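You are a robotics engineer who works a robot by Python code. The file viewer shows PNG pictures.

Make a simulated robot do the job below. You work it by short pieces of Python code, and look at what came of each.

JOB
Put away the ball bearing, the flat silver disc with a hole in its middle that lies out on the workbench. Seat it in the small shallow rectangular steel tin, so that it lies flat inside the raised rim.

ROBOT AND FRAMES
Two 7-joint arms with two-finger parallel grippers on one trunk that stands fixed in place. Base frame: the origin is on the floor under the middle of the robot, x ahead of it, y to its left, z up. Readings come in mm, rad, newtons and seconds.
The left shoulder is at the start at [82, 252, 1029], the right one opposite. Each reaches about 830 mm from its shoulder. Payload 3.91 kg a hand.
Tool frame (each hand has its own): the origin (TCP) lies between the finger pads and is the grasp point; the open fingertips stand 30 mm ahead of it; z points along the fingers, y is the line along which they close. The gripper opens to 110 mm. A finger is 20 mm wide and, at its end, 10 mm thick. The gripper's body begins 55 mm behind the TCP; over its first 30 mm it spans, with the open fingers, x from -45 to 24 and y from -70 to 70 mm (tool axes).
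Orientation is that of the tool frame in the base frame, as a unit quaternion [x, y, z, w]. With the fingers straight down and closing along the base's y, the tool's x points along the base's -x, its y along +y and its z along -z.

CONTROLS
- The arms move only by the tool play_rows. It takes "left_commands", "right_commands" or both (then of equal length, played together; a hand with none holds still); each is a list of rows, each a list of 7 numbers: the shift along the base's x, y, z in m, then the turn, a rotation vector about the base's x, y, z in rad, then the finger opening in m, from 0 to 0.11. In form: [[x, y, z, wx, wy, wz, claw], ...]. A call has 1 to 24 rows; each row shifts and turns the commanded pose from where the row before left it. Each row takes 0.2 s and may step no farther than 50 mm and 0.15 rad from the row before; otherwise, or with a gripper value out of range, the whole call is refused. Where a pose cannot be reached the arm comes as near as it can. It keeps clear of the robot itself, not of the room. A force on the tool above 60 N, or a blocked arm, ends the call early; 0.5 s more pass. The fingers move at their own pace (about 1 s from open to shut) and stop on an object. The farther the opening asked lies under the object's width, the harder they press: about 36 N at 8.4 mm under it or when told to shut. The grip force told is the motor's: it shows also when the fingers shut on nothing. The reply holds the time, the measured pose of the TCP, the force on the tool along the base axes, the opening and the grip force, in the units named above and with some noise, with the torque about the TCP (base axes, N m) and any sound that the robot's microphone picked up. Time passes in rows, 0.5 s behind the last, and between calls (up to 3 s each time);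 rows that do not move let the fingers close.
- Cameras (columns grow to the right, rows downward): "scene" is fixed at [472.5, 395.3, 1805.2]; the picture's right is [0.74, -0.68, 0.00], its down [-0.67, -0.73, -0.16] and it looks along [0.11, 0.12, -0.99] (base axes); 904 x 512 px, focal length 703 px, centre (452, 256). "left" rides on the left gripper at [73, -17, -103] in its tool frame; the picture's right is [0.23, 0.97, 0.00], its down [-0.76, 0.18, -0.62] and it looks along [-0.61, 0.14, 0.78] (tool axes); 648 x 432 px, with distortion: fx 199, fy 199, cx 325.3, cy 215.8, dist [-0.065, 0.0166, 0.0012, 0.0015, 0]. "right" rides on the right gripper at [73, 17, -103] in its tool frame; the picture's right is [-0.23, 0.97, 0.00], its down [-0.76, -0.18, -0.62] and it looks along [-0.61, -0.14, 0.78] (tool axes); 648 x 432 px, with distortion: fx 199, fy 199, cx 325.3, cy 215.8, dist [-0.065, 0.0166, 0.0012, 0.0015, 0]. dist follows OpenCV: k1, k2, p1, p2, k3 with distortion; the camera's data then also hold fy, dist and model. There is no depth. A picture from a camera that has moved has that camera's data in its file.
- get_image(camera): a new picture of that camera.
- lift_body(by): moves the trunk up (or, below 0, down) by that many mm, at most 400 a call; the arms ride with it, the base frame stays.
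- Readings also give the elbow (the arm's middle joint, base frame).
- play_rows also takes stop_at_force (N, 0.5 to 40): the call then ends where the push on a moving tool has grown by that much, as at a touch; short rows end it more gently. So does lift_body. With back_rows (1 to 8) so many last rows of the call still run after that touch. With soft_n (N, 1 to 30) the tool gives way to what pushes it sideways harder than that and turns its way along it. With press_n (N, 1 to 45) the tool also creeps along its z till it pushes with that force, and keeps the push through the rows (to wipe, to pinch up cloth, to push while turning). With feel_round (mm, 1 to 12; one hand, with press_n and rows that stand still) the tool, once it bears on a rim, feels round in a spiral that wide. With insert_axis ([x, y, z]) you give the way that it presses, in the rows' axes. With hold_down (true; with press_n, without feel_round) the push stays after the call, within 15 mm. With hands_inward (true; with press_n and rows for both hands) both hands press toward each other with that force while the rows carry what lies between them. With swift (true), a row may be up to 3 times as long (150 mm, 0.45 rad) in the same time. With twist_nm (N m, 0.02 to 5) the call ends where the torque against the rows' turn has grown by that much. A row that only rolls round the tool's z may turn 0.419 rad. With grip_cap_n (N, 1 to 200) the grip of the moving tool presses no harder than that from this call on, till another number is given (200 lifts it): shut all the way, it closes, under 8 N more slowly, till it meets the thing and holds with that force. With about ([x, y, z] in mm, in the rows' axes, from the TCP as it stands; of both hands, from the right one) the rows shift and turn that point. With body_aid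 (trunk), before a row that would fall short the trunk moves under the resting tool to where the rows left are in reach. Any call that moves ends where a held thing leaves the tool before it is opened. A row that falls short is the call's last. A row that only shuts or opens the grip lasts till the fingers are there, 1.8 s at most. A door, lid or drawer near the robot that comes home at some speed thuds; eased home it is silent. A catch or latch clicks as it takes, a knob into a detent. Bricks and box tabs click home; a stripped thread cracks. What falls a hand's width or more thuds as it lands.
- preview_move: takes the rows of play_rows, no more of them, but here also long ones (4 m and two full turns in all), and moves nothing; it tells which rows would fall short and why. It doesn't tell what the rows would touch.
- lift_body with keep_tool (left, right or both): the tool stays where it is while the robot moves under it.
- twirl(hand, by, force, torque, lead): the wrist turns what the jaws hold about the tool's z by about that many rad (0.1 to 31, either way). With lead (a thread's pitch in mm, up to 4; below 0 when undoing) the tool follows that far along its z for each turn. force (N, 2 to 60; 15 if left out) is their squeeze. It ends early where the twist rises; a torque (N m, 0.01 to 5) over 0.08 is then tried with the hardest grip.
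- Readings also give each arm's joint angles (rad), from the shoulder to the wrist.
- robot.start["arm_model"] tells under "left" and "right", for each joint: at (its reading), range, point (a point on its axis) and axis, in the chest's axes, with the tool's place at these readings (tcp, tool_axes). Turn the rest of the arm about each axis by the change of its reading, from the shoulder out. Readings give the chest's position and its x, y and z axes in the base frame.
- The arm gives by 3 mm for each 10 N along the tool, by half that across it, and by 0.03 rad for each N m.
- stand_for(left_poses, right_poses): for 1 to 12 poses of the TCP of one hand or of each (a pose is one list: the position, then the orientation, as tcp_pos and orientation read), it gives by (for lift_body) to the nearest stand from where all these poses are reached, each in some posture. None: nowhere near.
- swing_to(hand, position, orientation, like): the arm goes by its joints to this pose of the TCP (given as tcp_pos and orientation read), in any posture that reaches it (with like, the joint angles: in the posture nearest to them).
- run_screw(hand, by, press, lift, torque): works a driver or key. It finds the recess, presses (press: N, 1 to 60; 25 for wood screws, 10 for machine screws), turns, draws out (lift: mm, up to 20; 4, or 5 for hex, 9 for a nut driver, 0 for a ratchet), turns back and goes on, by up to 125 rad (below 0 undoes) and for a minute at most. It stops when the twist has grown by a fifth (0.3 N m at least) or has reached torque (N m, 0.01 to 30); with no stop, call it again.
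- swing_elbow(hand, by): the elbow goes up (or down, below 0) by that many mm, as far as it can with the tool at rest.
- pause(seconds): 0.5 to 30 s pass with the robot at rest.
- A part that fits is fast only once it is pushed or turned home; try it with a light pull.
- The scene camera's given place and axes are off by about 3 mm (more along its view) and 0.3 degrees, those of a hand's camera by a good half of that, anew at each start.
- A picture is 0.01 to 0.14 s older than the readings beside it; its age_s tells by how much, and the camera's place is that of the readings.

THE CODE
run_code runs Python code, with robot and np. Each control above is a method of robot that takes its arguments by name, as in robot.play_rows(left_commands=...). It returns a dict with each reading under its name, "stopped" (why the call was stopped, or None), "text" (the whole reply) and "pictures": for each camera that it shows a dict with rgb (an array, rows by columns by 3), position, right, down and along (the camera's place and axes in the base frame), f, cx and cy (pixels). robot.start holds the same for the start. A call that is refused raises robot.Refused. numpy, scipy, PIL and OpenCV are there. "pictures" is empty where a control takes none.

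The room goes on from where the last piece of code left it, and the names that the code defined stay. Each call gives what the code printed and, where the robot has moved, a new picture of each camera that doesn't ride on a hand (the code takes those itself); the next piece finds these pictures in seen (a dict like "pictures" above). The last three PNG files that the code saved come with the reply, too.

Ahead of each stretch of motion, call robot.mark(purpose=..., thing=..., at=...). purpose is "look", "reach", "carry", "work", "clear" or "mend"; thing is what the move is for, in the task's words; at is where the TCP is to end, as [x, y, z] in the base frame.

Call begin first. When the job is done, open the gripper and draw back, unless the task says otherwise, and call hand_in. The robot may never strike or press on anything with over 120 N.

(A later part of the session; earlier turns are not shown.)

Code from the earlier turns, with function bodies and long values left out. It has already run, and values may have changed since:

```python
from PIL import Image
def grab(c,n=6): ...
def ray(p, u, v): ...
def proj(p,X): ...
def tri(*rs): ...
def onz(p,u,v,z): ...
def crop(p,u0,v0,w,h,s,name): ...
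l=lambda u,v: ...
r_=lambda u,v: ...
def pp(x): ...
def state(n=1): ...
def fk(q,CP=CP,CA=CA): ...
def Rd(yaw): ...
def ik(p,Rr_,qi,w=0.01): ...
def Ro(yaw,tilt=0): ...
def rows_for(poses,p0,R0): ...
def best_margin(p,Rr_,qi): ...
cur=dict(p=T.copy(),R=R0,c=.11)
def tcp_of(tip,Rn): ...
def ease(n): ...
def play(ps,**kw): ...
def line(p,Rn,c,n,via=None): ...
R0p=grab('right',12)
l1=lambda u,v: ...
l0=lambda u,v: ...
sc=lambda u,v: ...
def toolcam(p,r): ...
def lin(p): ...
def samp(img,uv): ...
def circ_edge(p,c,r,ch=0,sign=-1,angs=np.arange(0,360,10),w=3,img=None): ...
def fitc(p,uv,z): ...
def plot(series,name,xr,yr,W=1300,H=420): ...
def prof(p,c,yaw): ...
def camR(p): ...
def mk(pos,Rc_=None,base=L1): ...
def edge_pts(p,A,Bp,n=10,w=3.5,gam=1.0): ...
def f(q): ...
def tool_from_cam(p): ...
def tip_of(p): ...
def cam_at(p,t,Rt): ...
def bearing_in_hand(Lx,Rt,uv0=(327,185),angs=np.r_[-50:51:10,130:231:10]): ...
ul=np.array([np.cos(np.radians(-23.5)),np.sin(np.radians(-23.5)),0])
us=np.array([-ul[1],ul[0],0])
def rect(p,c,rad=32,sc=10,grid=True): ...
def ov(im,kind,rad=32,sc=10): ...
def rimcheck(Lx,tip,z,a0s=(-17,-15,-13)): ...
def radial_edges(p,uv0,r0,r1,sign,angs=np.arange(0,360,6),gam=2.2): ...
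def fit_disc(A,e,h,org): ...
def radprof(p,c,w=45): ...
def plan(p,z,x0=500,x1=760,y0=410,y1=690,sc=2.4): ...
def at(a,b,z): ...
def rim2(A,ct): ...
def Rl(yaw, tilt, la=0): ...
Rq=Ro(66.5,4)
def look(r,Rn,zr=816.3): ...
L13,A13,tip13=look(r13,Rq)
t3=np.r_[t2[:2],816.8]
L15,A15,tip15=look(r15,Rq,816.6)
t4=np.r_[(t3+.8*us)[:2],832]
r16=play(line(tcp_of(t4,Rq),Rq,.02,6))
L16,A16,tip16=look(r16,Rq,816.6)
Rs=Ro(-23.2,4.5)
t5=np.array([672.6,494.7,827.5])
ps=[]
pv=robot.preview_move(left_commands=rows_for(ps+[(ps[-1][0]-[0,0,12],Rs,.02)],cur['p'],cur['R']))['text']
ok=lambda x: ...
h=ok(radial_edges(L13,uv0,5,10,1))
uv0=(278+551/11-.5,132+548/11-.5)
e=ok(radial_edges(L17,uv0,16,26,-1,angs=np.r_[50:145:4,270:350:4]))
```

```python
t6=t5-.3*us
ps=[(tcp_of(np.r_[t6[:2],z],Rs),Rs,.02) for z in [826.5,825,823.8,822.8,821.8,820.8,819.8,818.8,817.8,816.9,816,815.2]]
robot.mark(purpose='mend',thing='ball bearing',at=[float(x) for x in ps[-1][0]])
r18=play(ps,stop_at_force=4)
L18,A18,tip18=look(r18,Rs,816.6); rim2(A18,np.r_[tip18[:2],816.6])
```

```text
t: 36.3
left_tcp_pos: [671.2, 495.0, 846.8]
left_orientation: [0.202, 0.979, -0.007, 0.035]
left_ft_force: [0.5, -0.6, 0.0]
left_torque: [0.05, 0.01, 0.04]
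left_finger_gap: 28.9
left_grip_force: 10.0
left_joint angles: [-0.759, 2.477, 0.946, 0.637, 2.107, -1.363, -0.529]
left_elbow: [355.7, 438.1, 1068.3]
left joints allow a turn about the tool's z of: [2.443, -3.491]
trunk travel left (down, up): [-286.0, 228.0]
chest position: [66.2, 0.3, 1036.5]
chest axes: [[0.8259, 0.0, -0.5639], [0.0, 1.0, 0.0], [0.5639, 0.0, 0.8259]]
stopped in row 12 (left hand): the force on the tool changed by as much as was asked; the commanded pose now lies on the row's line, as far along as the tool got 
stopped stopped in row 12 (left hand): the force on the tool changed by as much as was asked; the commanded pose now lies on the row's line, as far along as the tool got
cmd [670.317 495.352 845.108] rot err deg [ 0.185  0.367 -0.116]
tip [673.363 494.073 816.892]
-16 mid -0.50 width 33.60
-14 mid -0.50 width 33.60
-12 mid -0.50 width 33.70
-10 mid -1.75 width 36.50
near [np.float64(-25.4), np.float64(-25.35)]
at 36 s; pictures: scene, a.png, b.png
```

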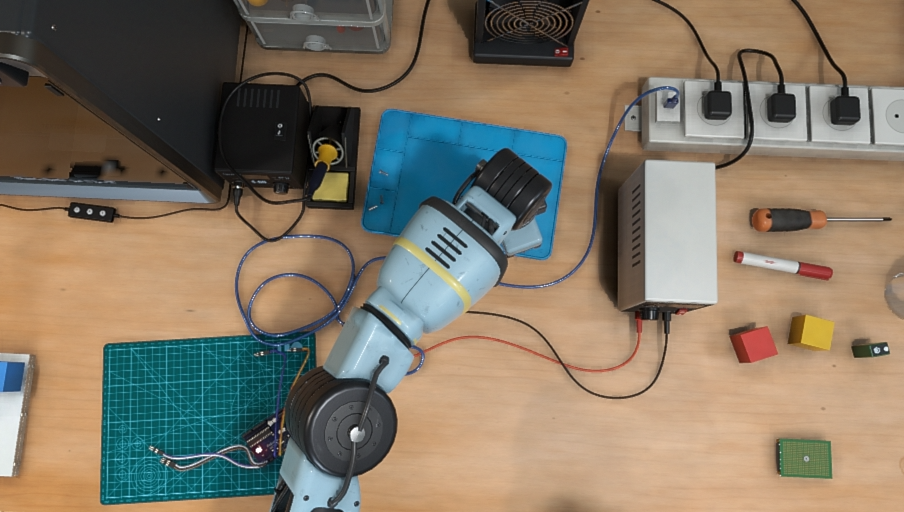

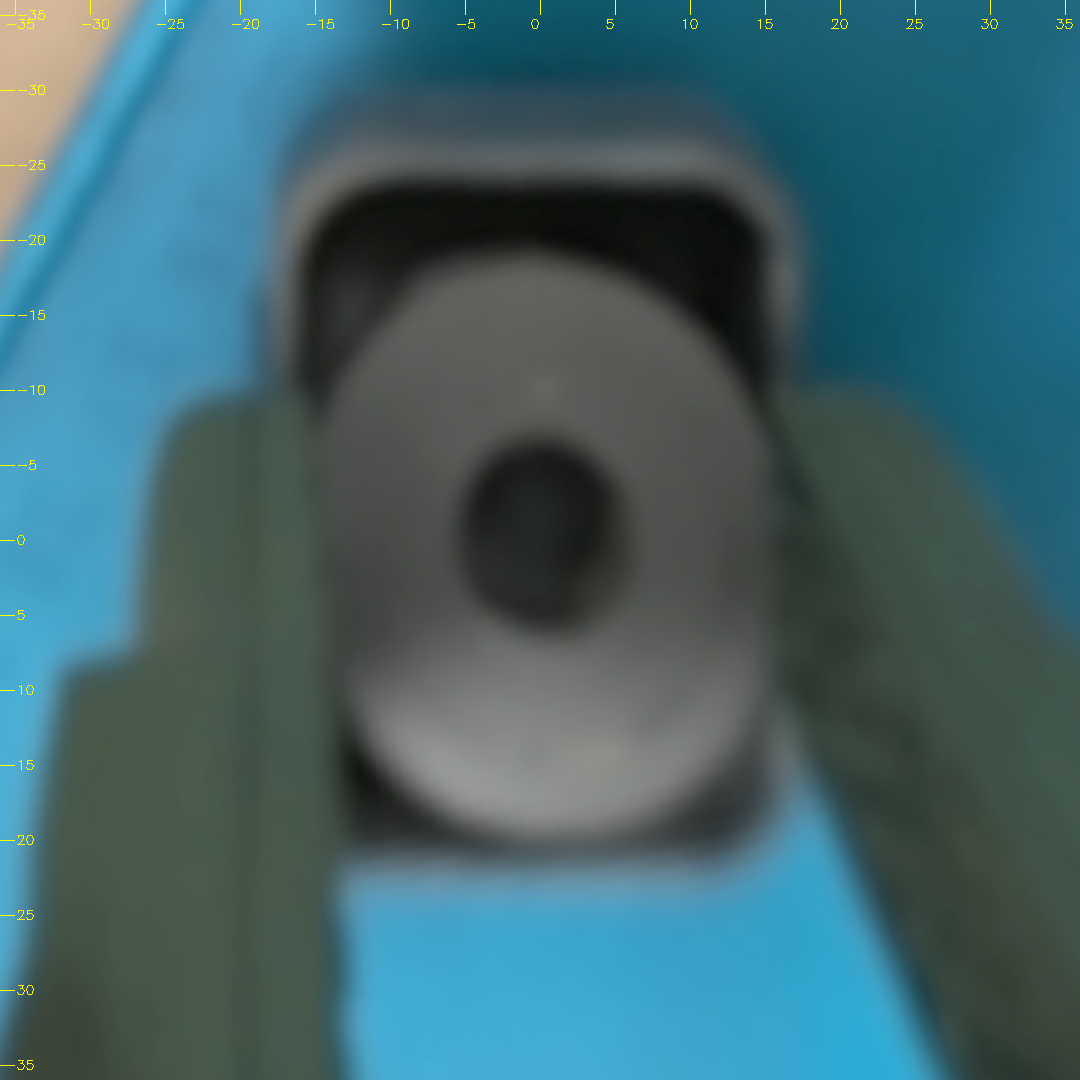

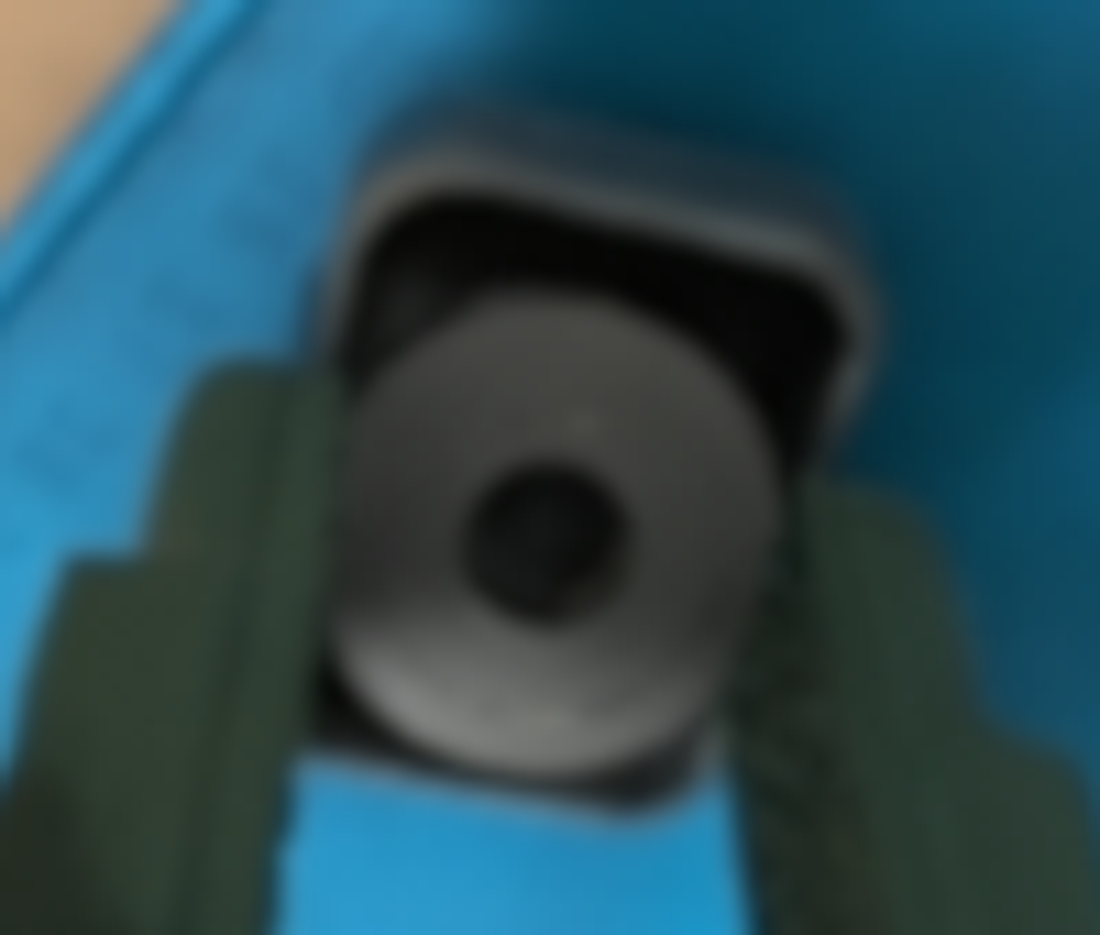

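```python
cur['p']=np.r_[cur['p'][:2],847.0]; p=cur['p']+[0,0,.4]
robot.mark(purpose='clear',thing='ball bearing',at=[float(x) for x in p])
r19=play([(p,Rs,.033),(p,Rs,.042)])
L19,A19,tip19=look(r19,Rs,816.6)
```

```text
t: 37.2
left_tcp_pos: [670.9, 495.1, 846.7]
left_orientation: [0.201, 0.979, -0.009, 0.039]
left_ft_force: [0.0, 0.0, -0.2]
left_torque: [-0.02, 0.01, 0.02]
left_finger_gap: 42.3
left_grip_force: 0.0
left_joint angles: [-0.757, 2.471, 0.948, 0.646, 2.108, -1.358, -0.527]
left_elbow: [355.7, 438.2, 1067.9]
left joints allow a turn about the tool's z of: [2.443, -3.491]
trunk travel left (down, up): [-286.0, 228.0]
chest position: [66.2, 0.3, 1036.5]
chest axes: [[0.8258, 0.0, -0.5639], [0.0, 1.0, 0.0], [0.5639, 0.0, 0.8258]] 
stopped None
cmd [670.317 495.352 847.4  ] rot err deg [-0.136 -0.035 -0.009]
tip [673.063 494.173 816.792]
at 37 s; pictures: scene, a.png, b.png
```

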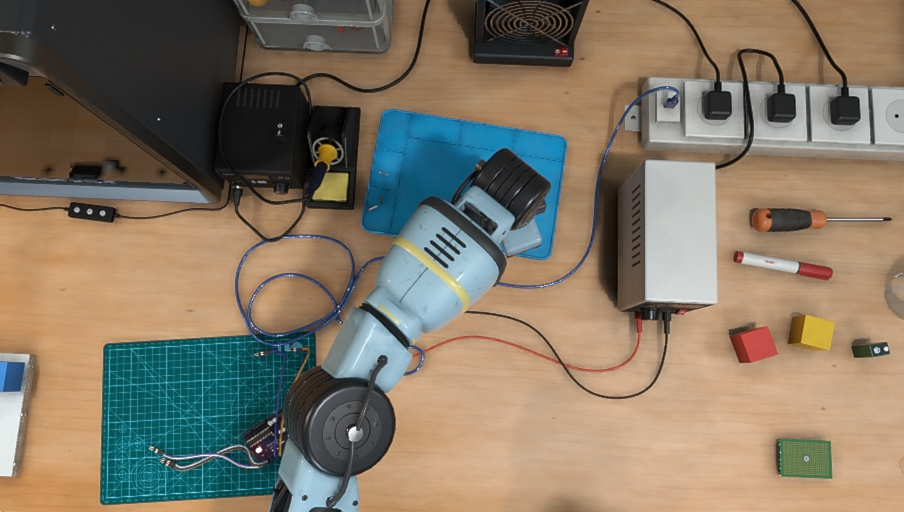

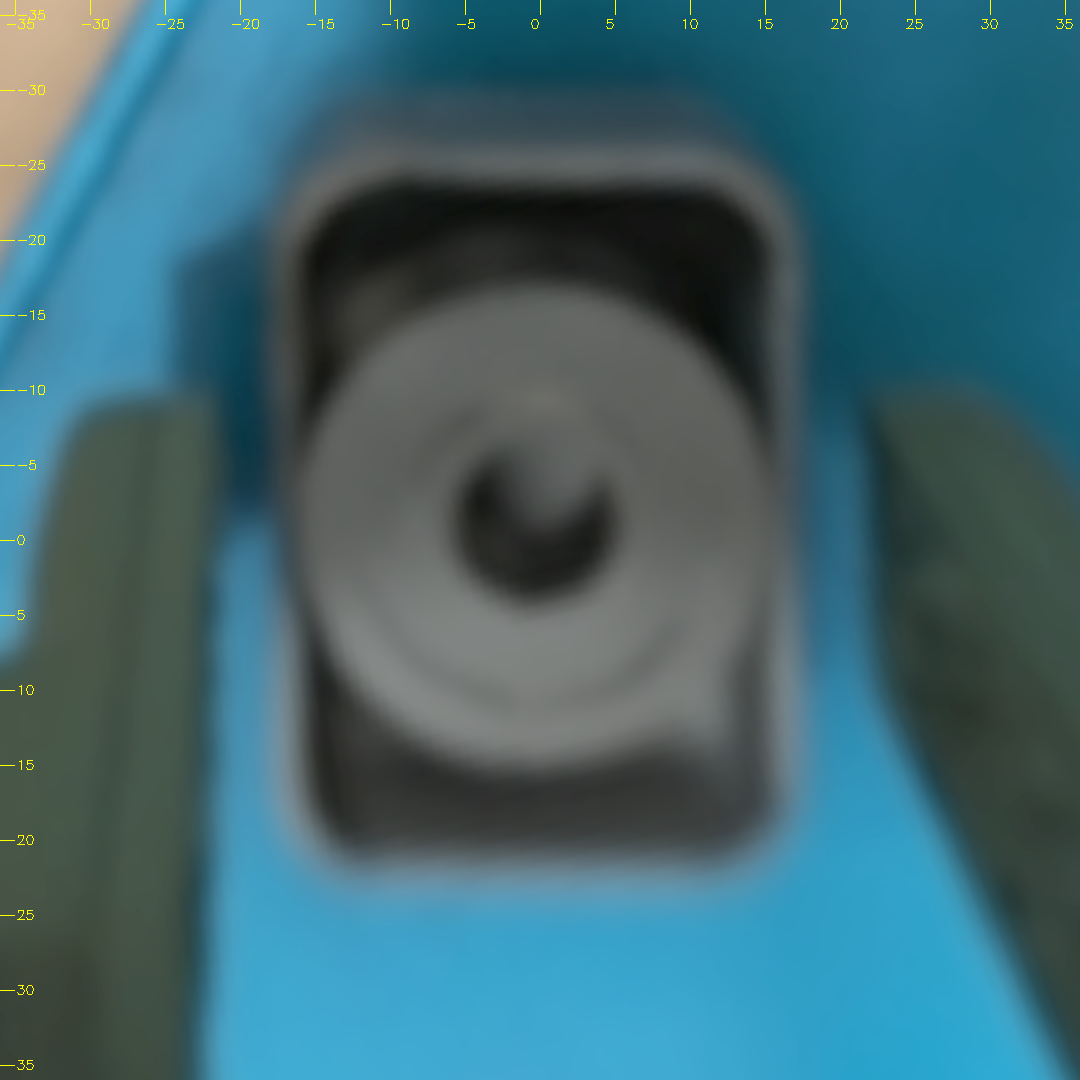

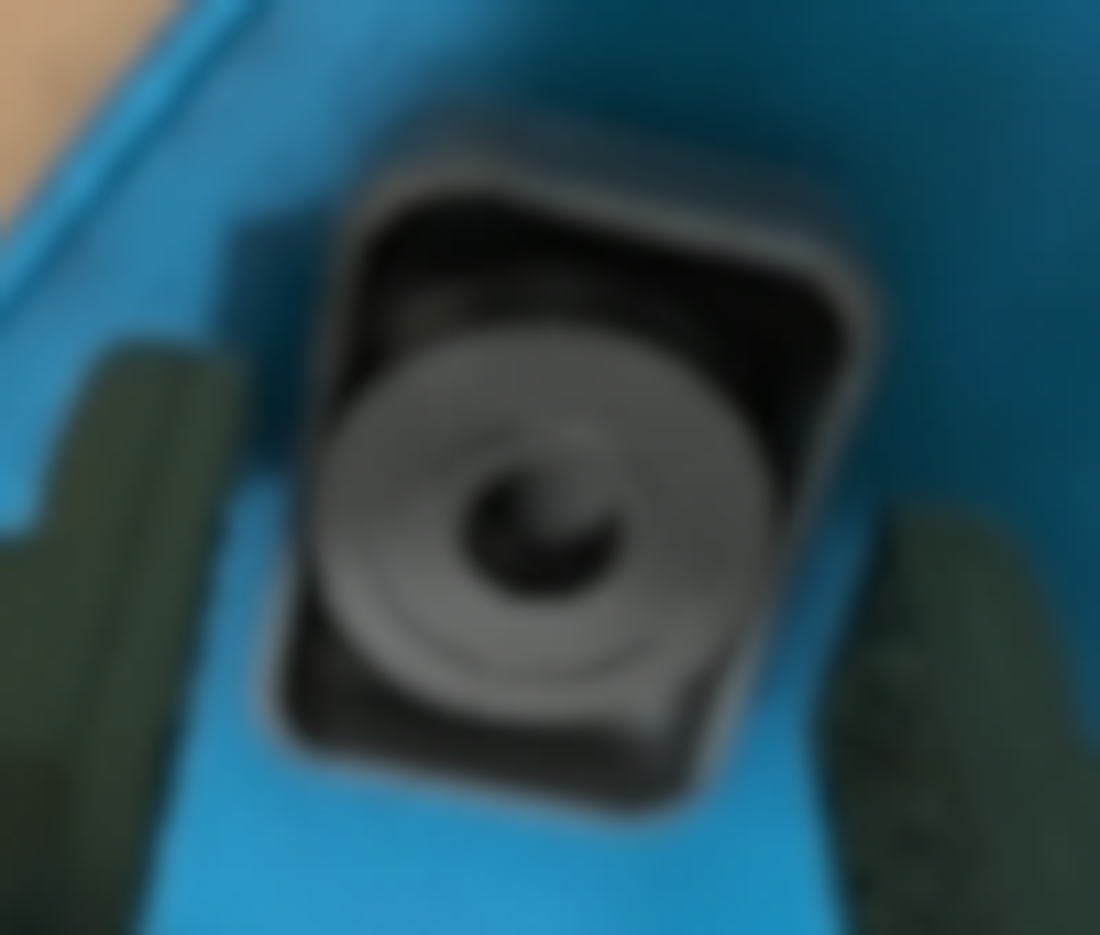

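```python
L19=grab('left',16); A19=cam_at(L19,r19['left_tcp_pos'],Rs)
uv0=(278+543/11-.5,132+533/11-.5)
for angs in (np.r_[75:170:4,200:350:4],np.r_[75:160:4,210:340:4,30:46:4]):
    e=ok(radial_edges(L19,uv0,15,23.5,-1,angs=angs)); h=ok(radial_edges(L19,uv0,4.5,10,1,angs=np.r_[-10:215:6]))
    fit_disc(A19,e,h,np.r_[tip19[:2],816.6])
rim2(A19,np.r_[tip19[:2],816.6])
a=np.arange(-32,32,.05); y=np.mean([samp(A19['rgb'][...,0].astype(float),proj(A19,np.r_[tip19[:2],816.6]+b0*us+np.outer(a,ul))) for b0 in np.arange(-9,9.1,.5)],0)
m1=(a<-23)&(a>-28); m2=(a>20)&(a<26); print(a[m1][y[m1].argmax()],a[m2][y[m2].argmax()])
R1=grab('right',16)
Image.fromarray(np.hstack([np.array(Image.fromarray(q['rgb'][125:175,530:585]).resize((660,600),Image.BICUBIC)) for q in (R0p,R1)])).save('a.png')
```

```text
a,b,z [ 1.455  0.204 -3.83 ] normal lean a,b deg [0.06  0.177] bias -0.036833412784680705 res 0.03623362900345484
a,b,z [ 0.862  0.08  -2.799] normal lean a,b deg [ 1.142 -0.317] bias -0.0794795994272568 res 0.04485053892498847
-16 mid -0.30 width 33.40
-14 mid -0.35 width 33.20
-12 mid -0.30 width 33.20
-10 mid -0.25 width 33.30
near [np.float64(-25.35), np.float64(-25.15)]
-25.149999999999903 22.45000000000077
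at 37 s; pictures: a.png
```

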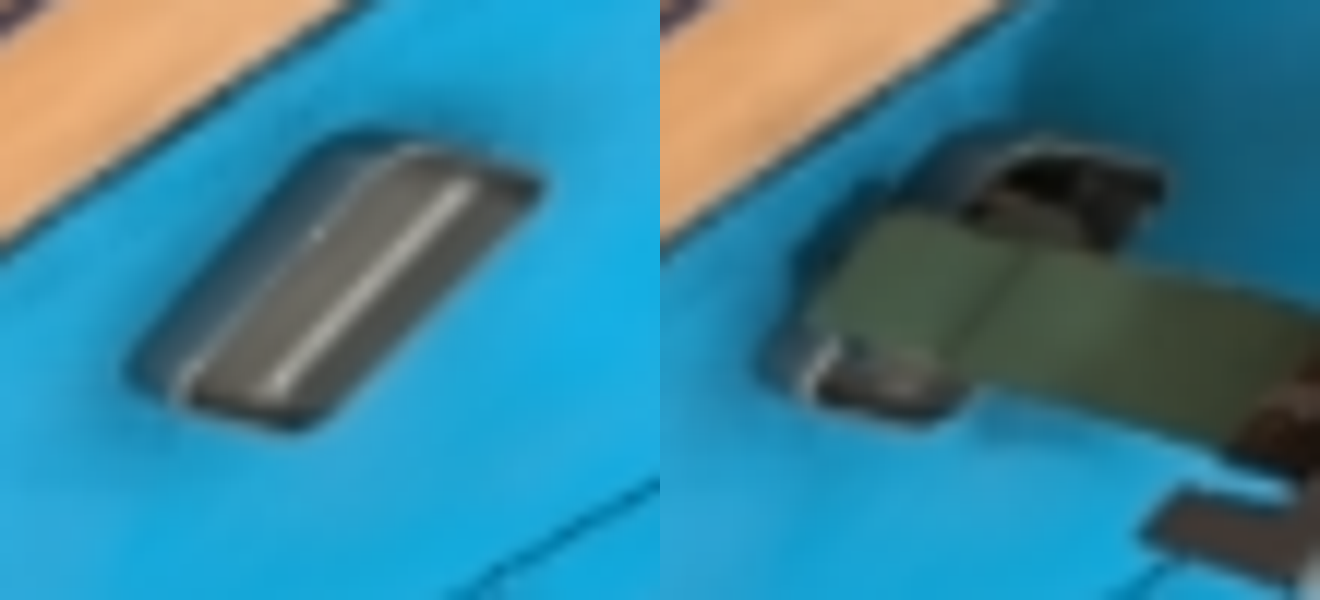

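```python
p=np.array([545.,460.,990.])
ps=line(p,Rs,.09,12,via=cur['p']+[0,0,110])
pv=robot.preview_move(left_commands=rows_for(ps,cur['p'],cur['R']))['text']; print(pv)
if 'every row' in pv:
    robot.mark(purpose='clear',thing='ball bearing',at=[float(x) for x in p])
    r20=play(ps)
    S2=grab('scene',10); R2=grab('right',12); L20=grab('left',10)
    crop(S2,340,90,250,190,5,'a.png')
    Image.fromarray(np.hstack([np.array(Image.fromarray(q['rgb'][125:175,530:585]).resize((660,600),Image.BICUBIC)) for q in (R0p,R2)])).save('b.png')
    u,v=proj(L20,np.r_[tip19[:2],812])[0].astype(int); crop(L20,u-30,v-30,60,60,14,'c.png')
```

```text
every row is in reach
t: 40.0
left_tcp_pos: [545.1, 459.7, 989.6]
left_orientation: [0.201, 0.979, -0.006, 0.038]
left_ft_force: [-0.6, 0.0, -0.5]
left_torque: [0.02, -0.01, -0.03]
left_finger_gap: 89.0
left_grip_force: 0.0
left_joint angles: [-0.173, 2.119, 0.862, 1.44, 1.955, -1.553, -0.119]
left_elbow: [231.7, 525.3, 1149.6]
left joints allow a turn about the tool's z of: [2.793, -3.491]
trunk travel left (down, up): [-286.0, 228.0]
chest position: [66.2, 0.2, 1036.5]
chest axes: [[0.8259, 0.0, -0.5639], [0.0, 1.0, 0.0001], [0.5639, -0.0001, 0.8259]] 
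stopped None
cmd [545. 460. 990.] rot err deg [0.223 0.008 0.003]
at 40 s; pictures: scene, a.png, b.png, c.png
```

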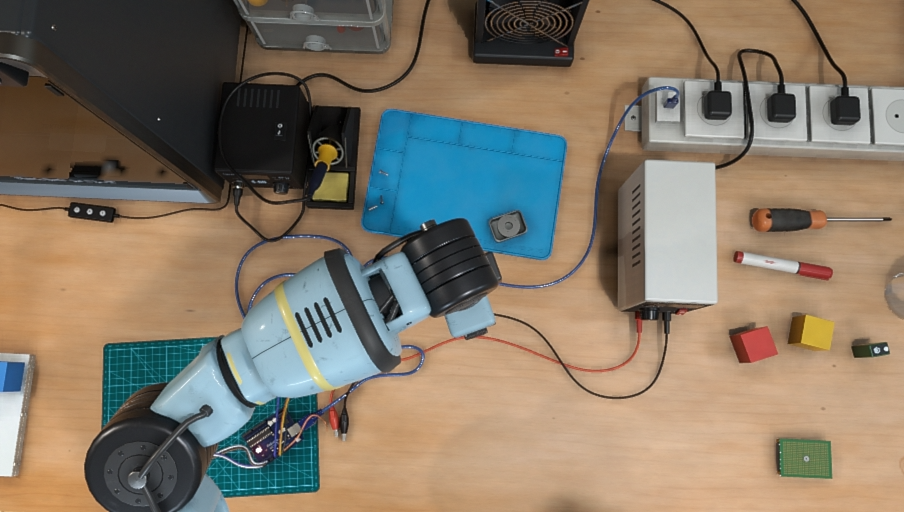

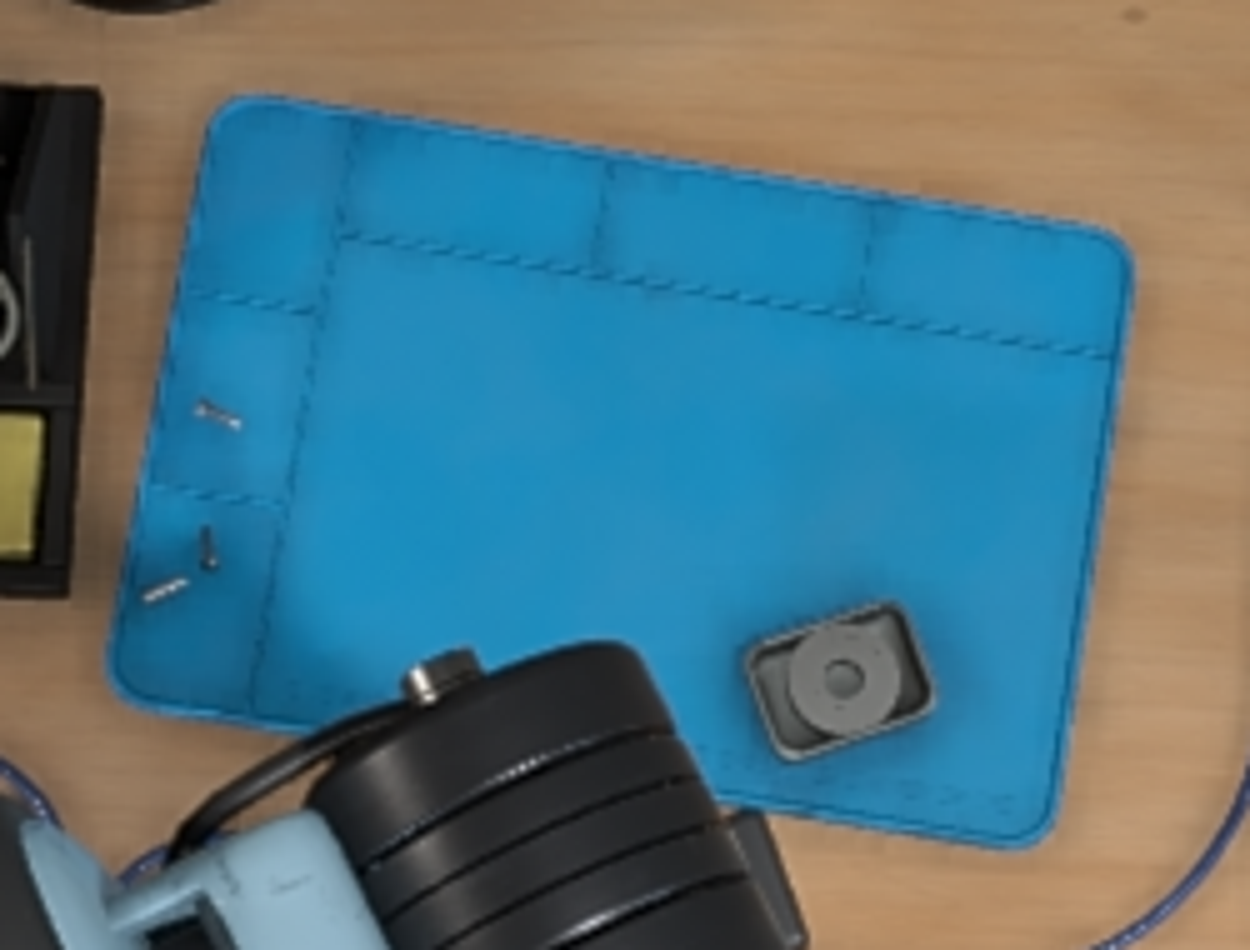

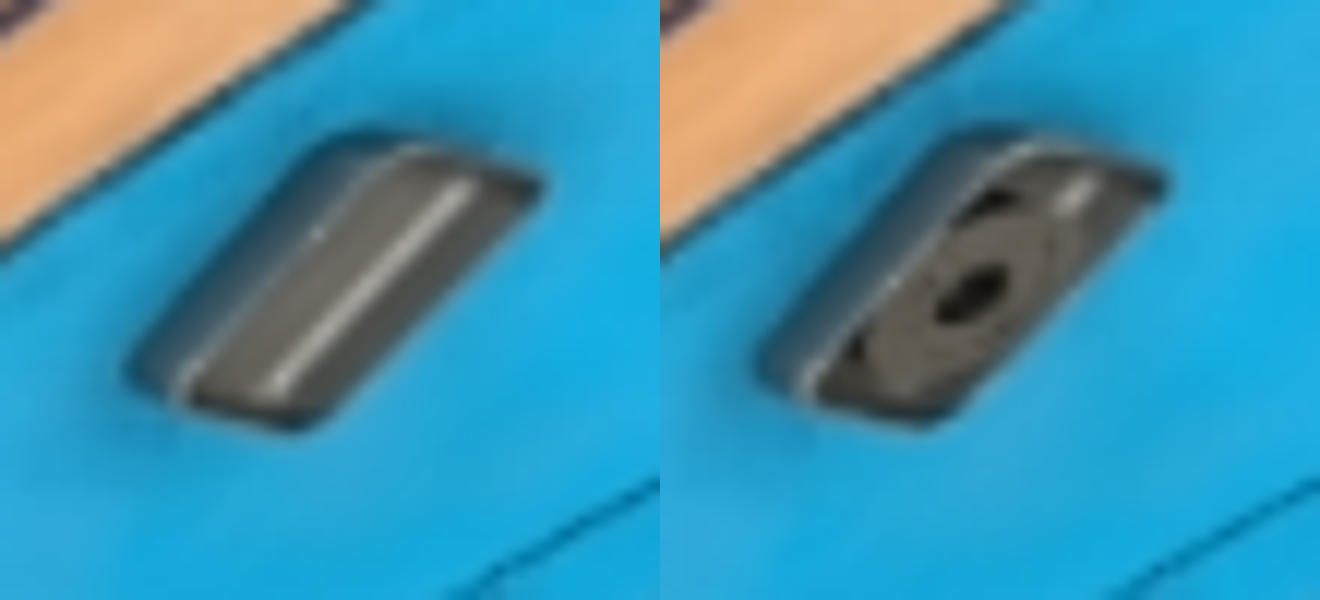

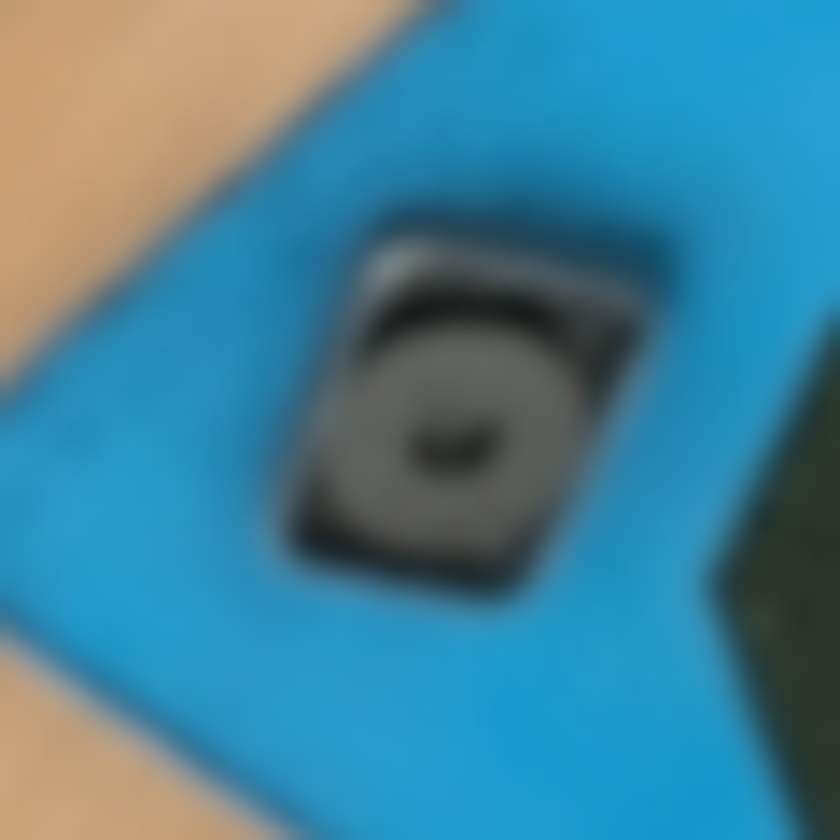

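Request:
hand_in()

```text
Handed in.
```

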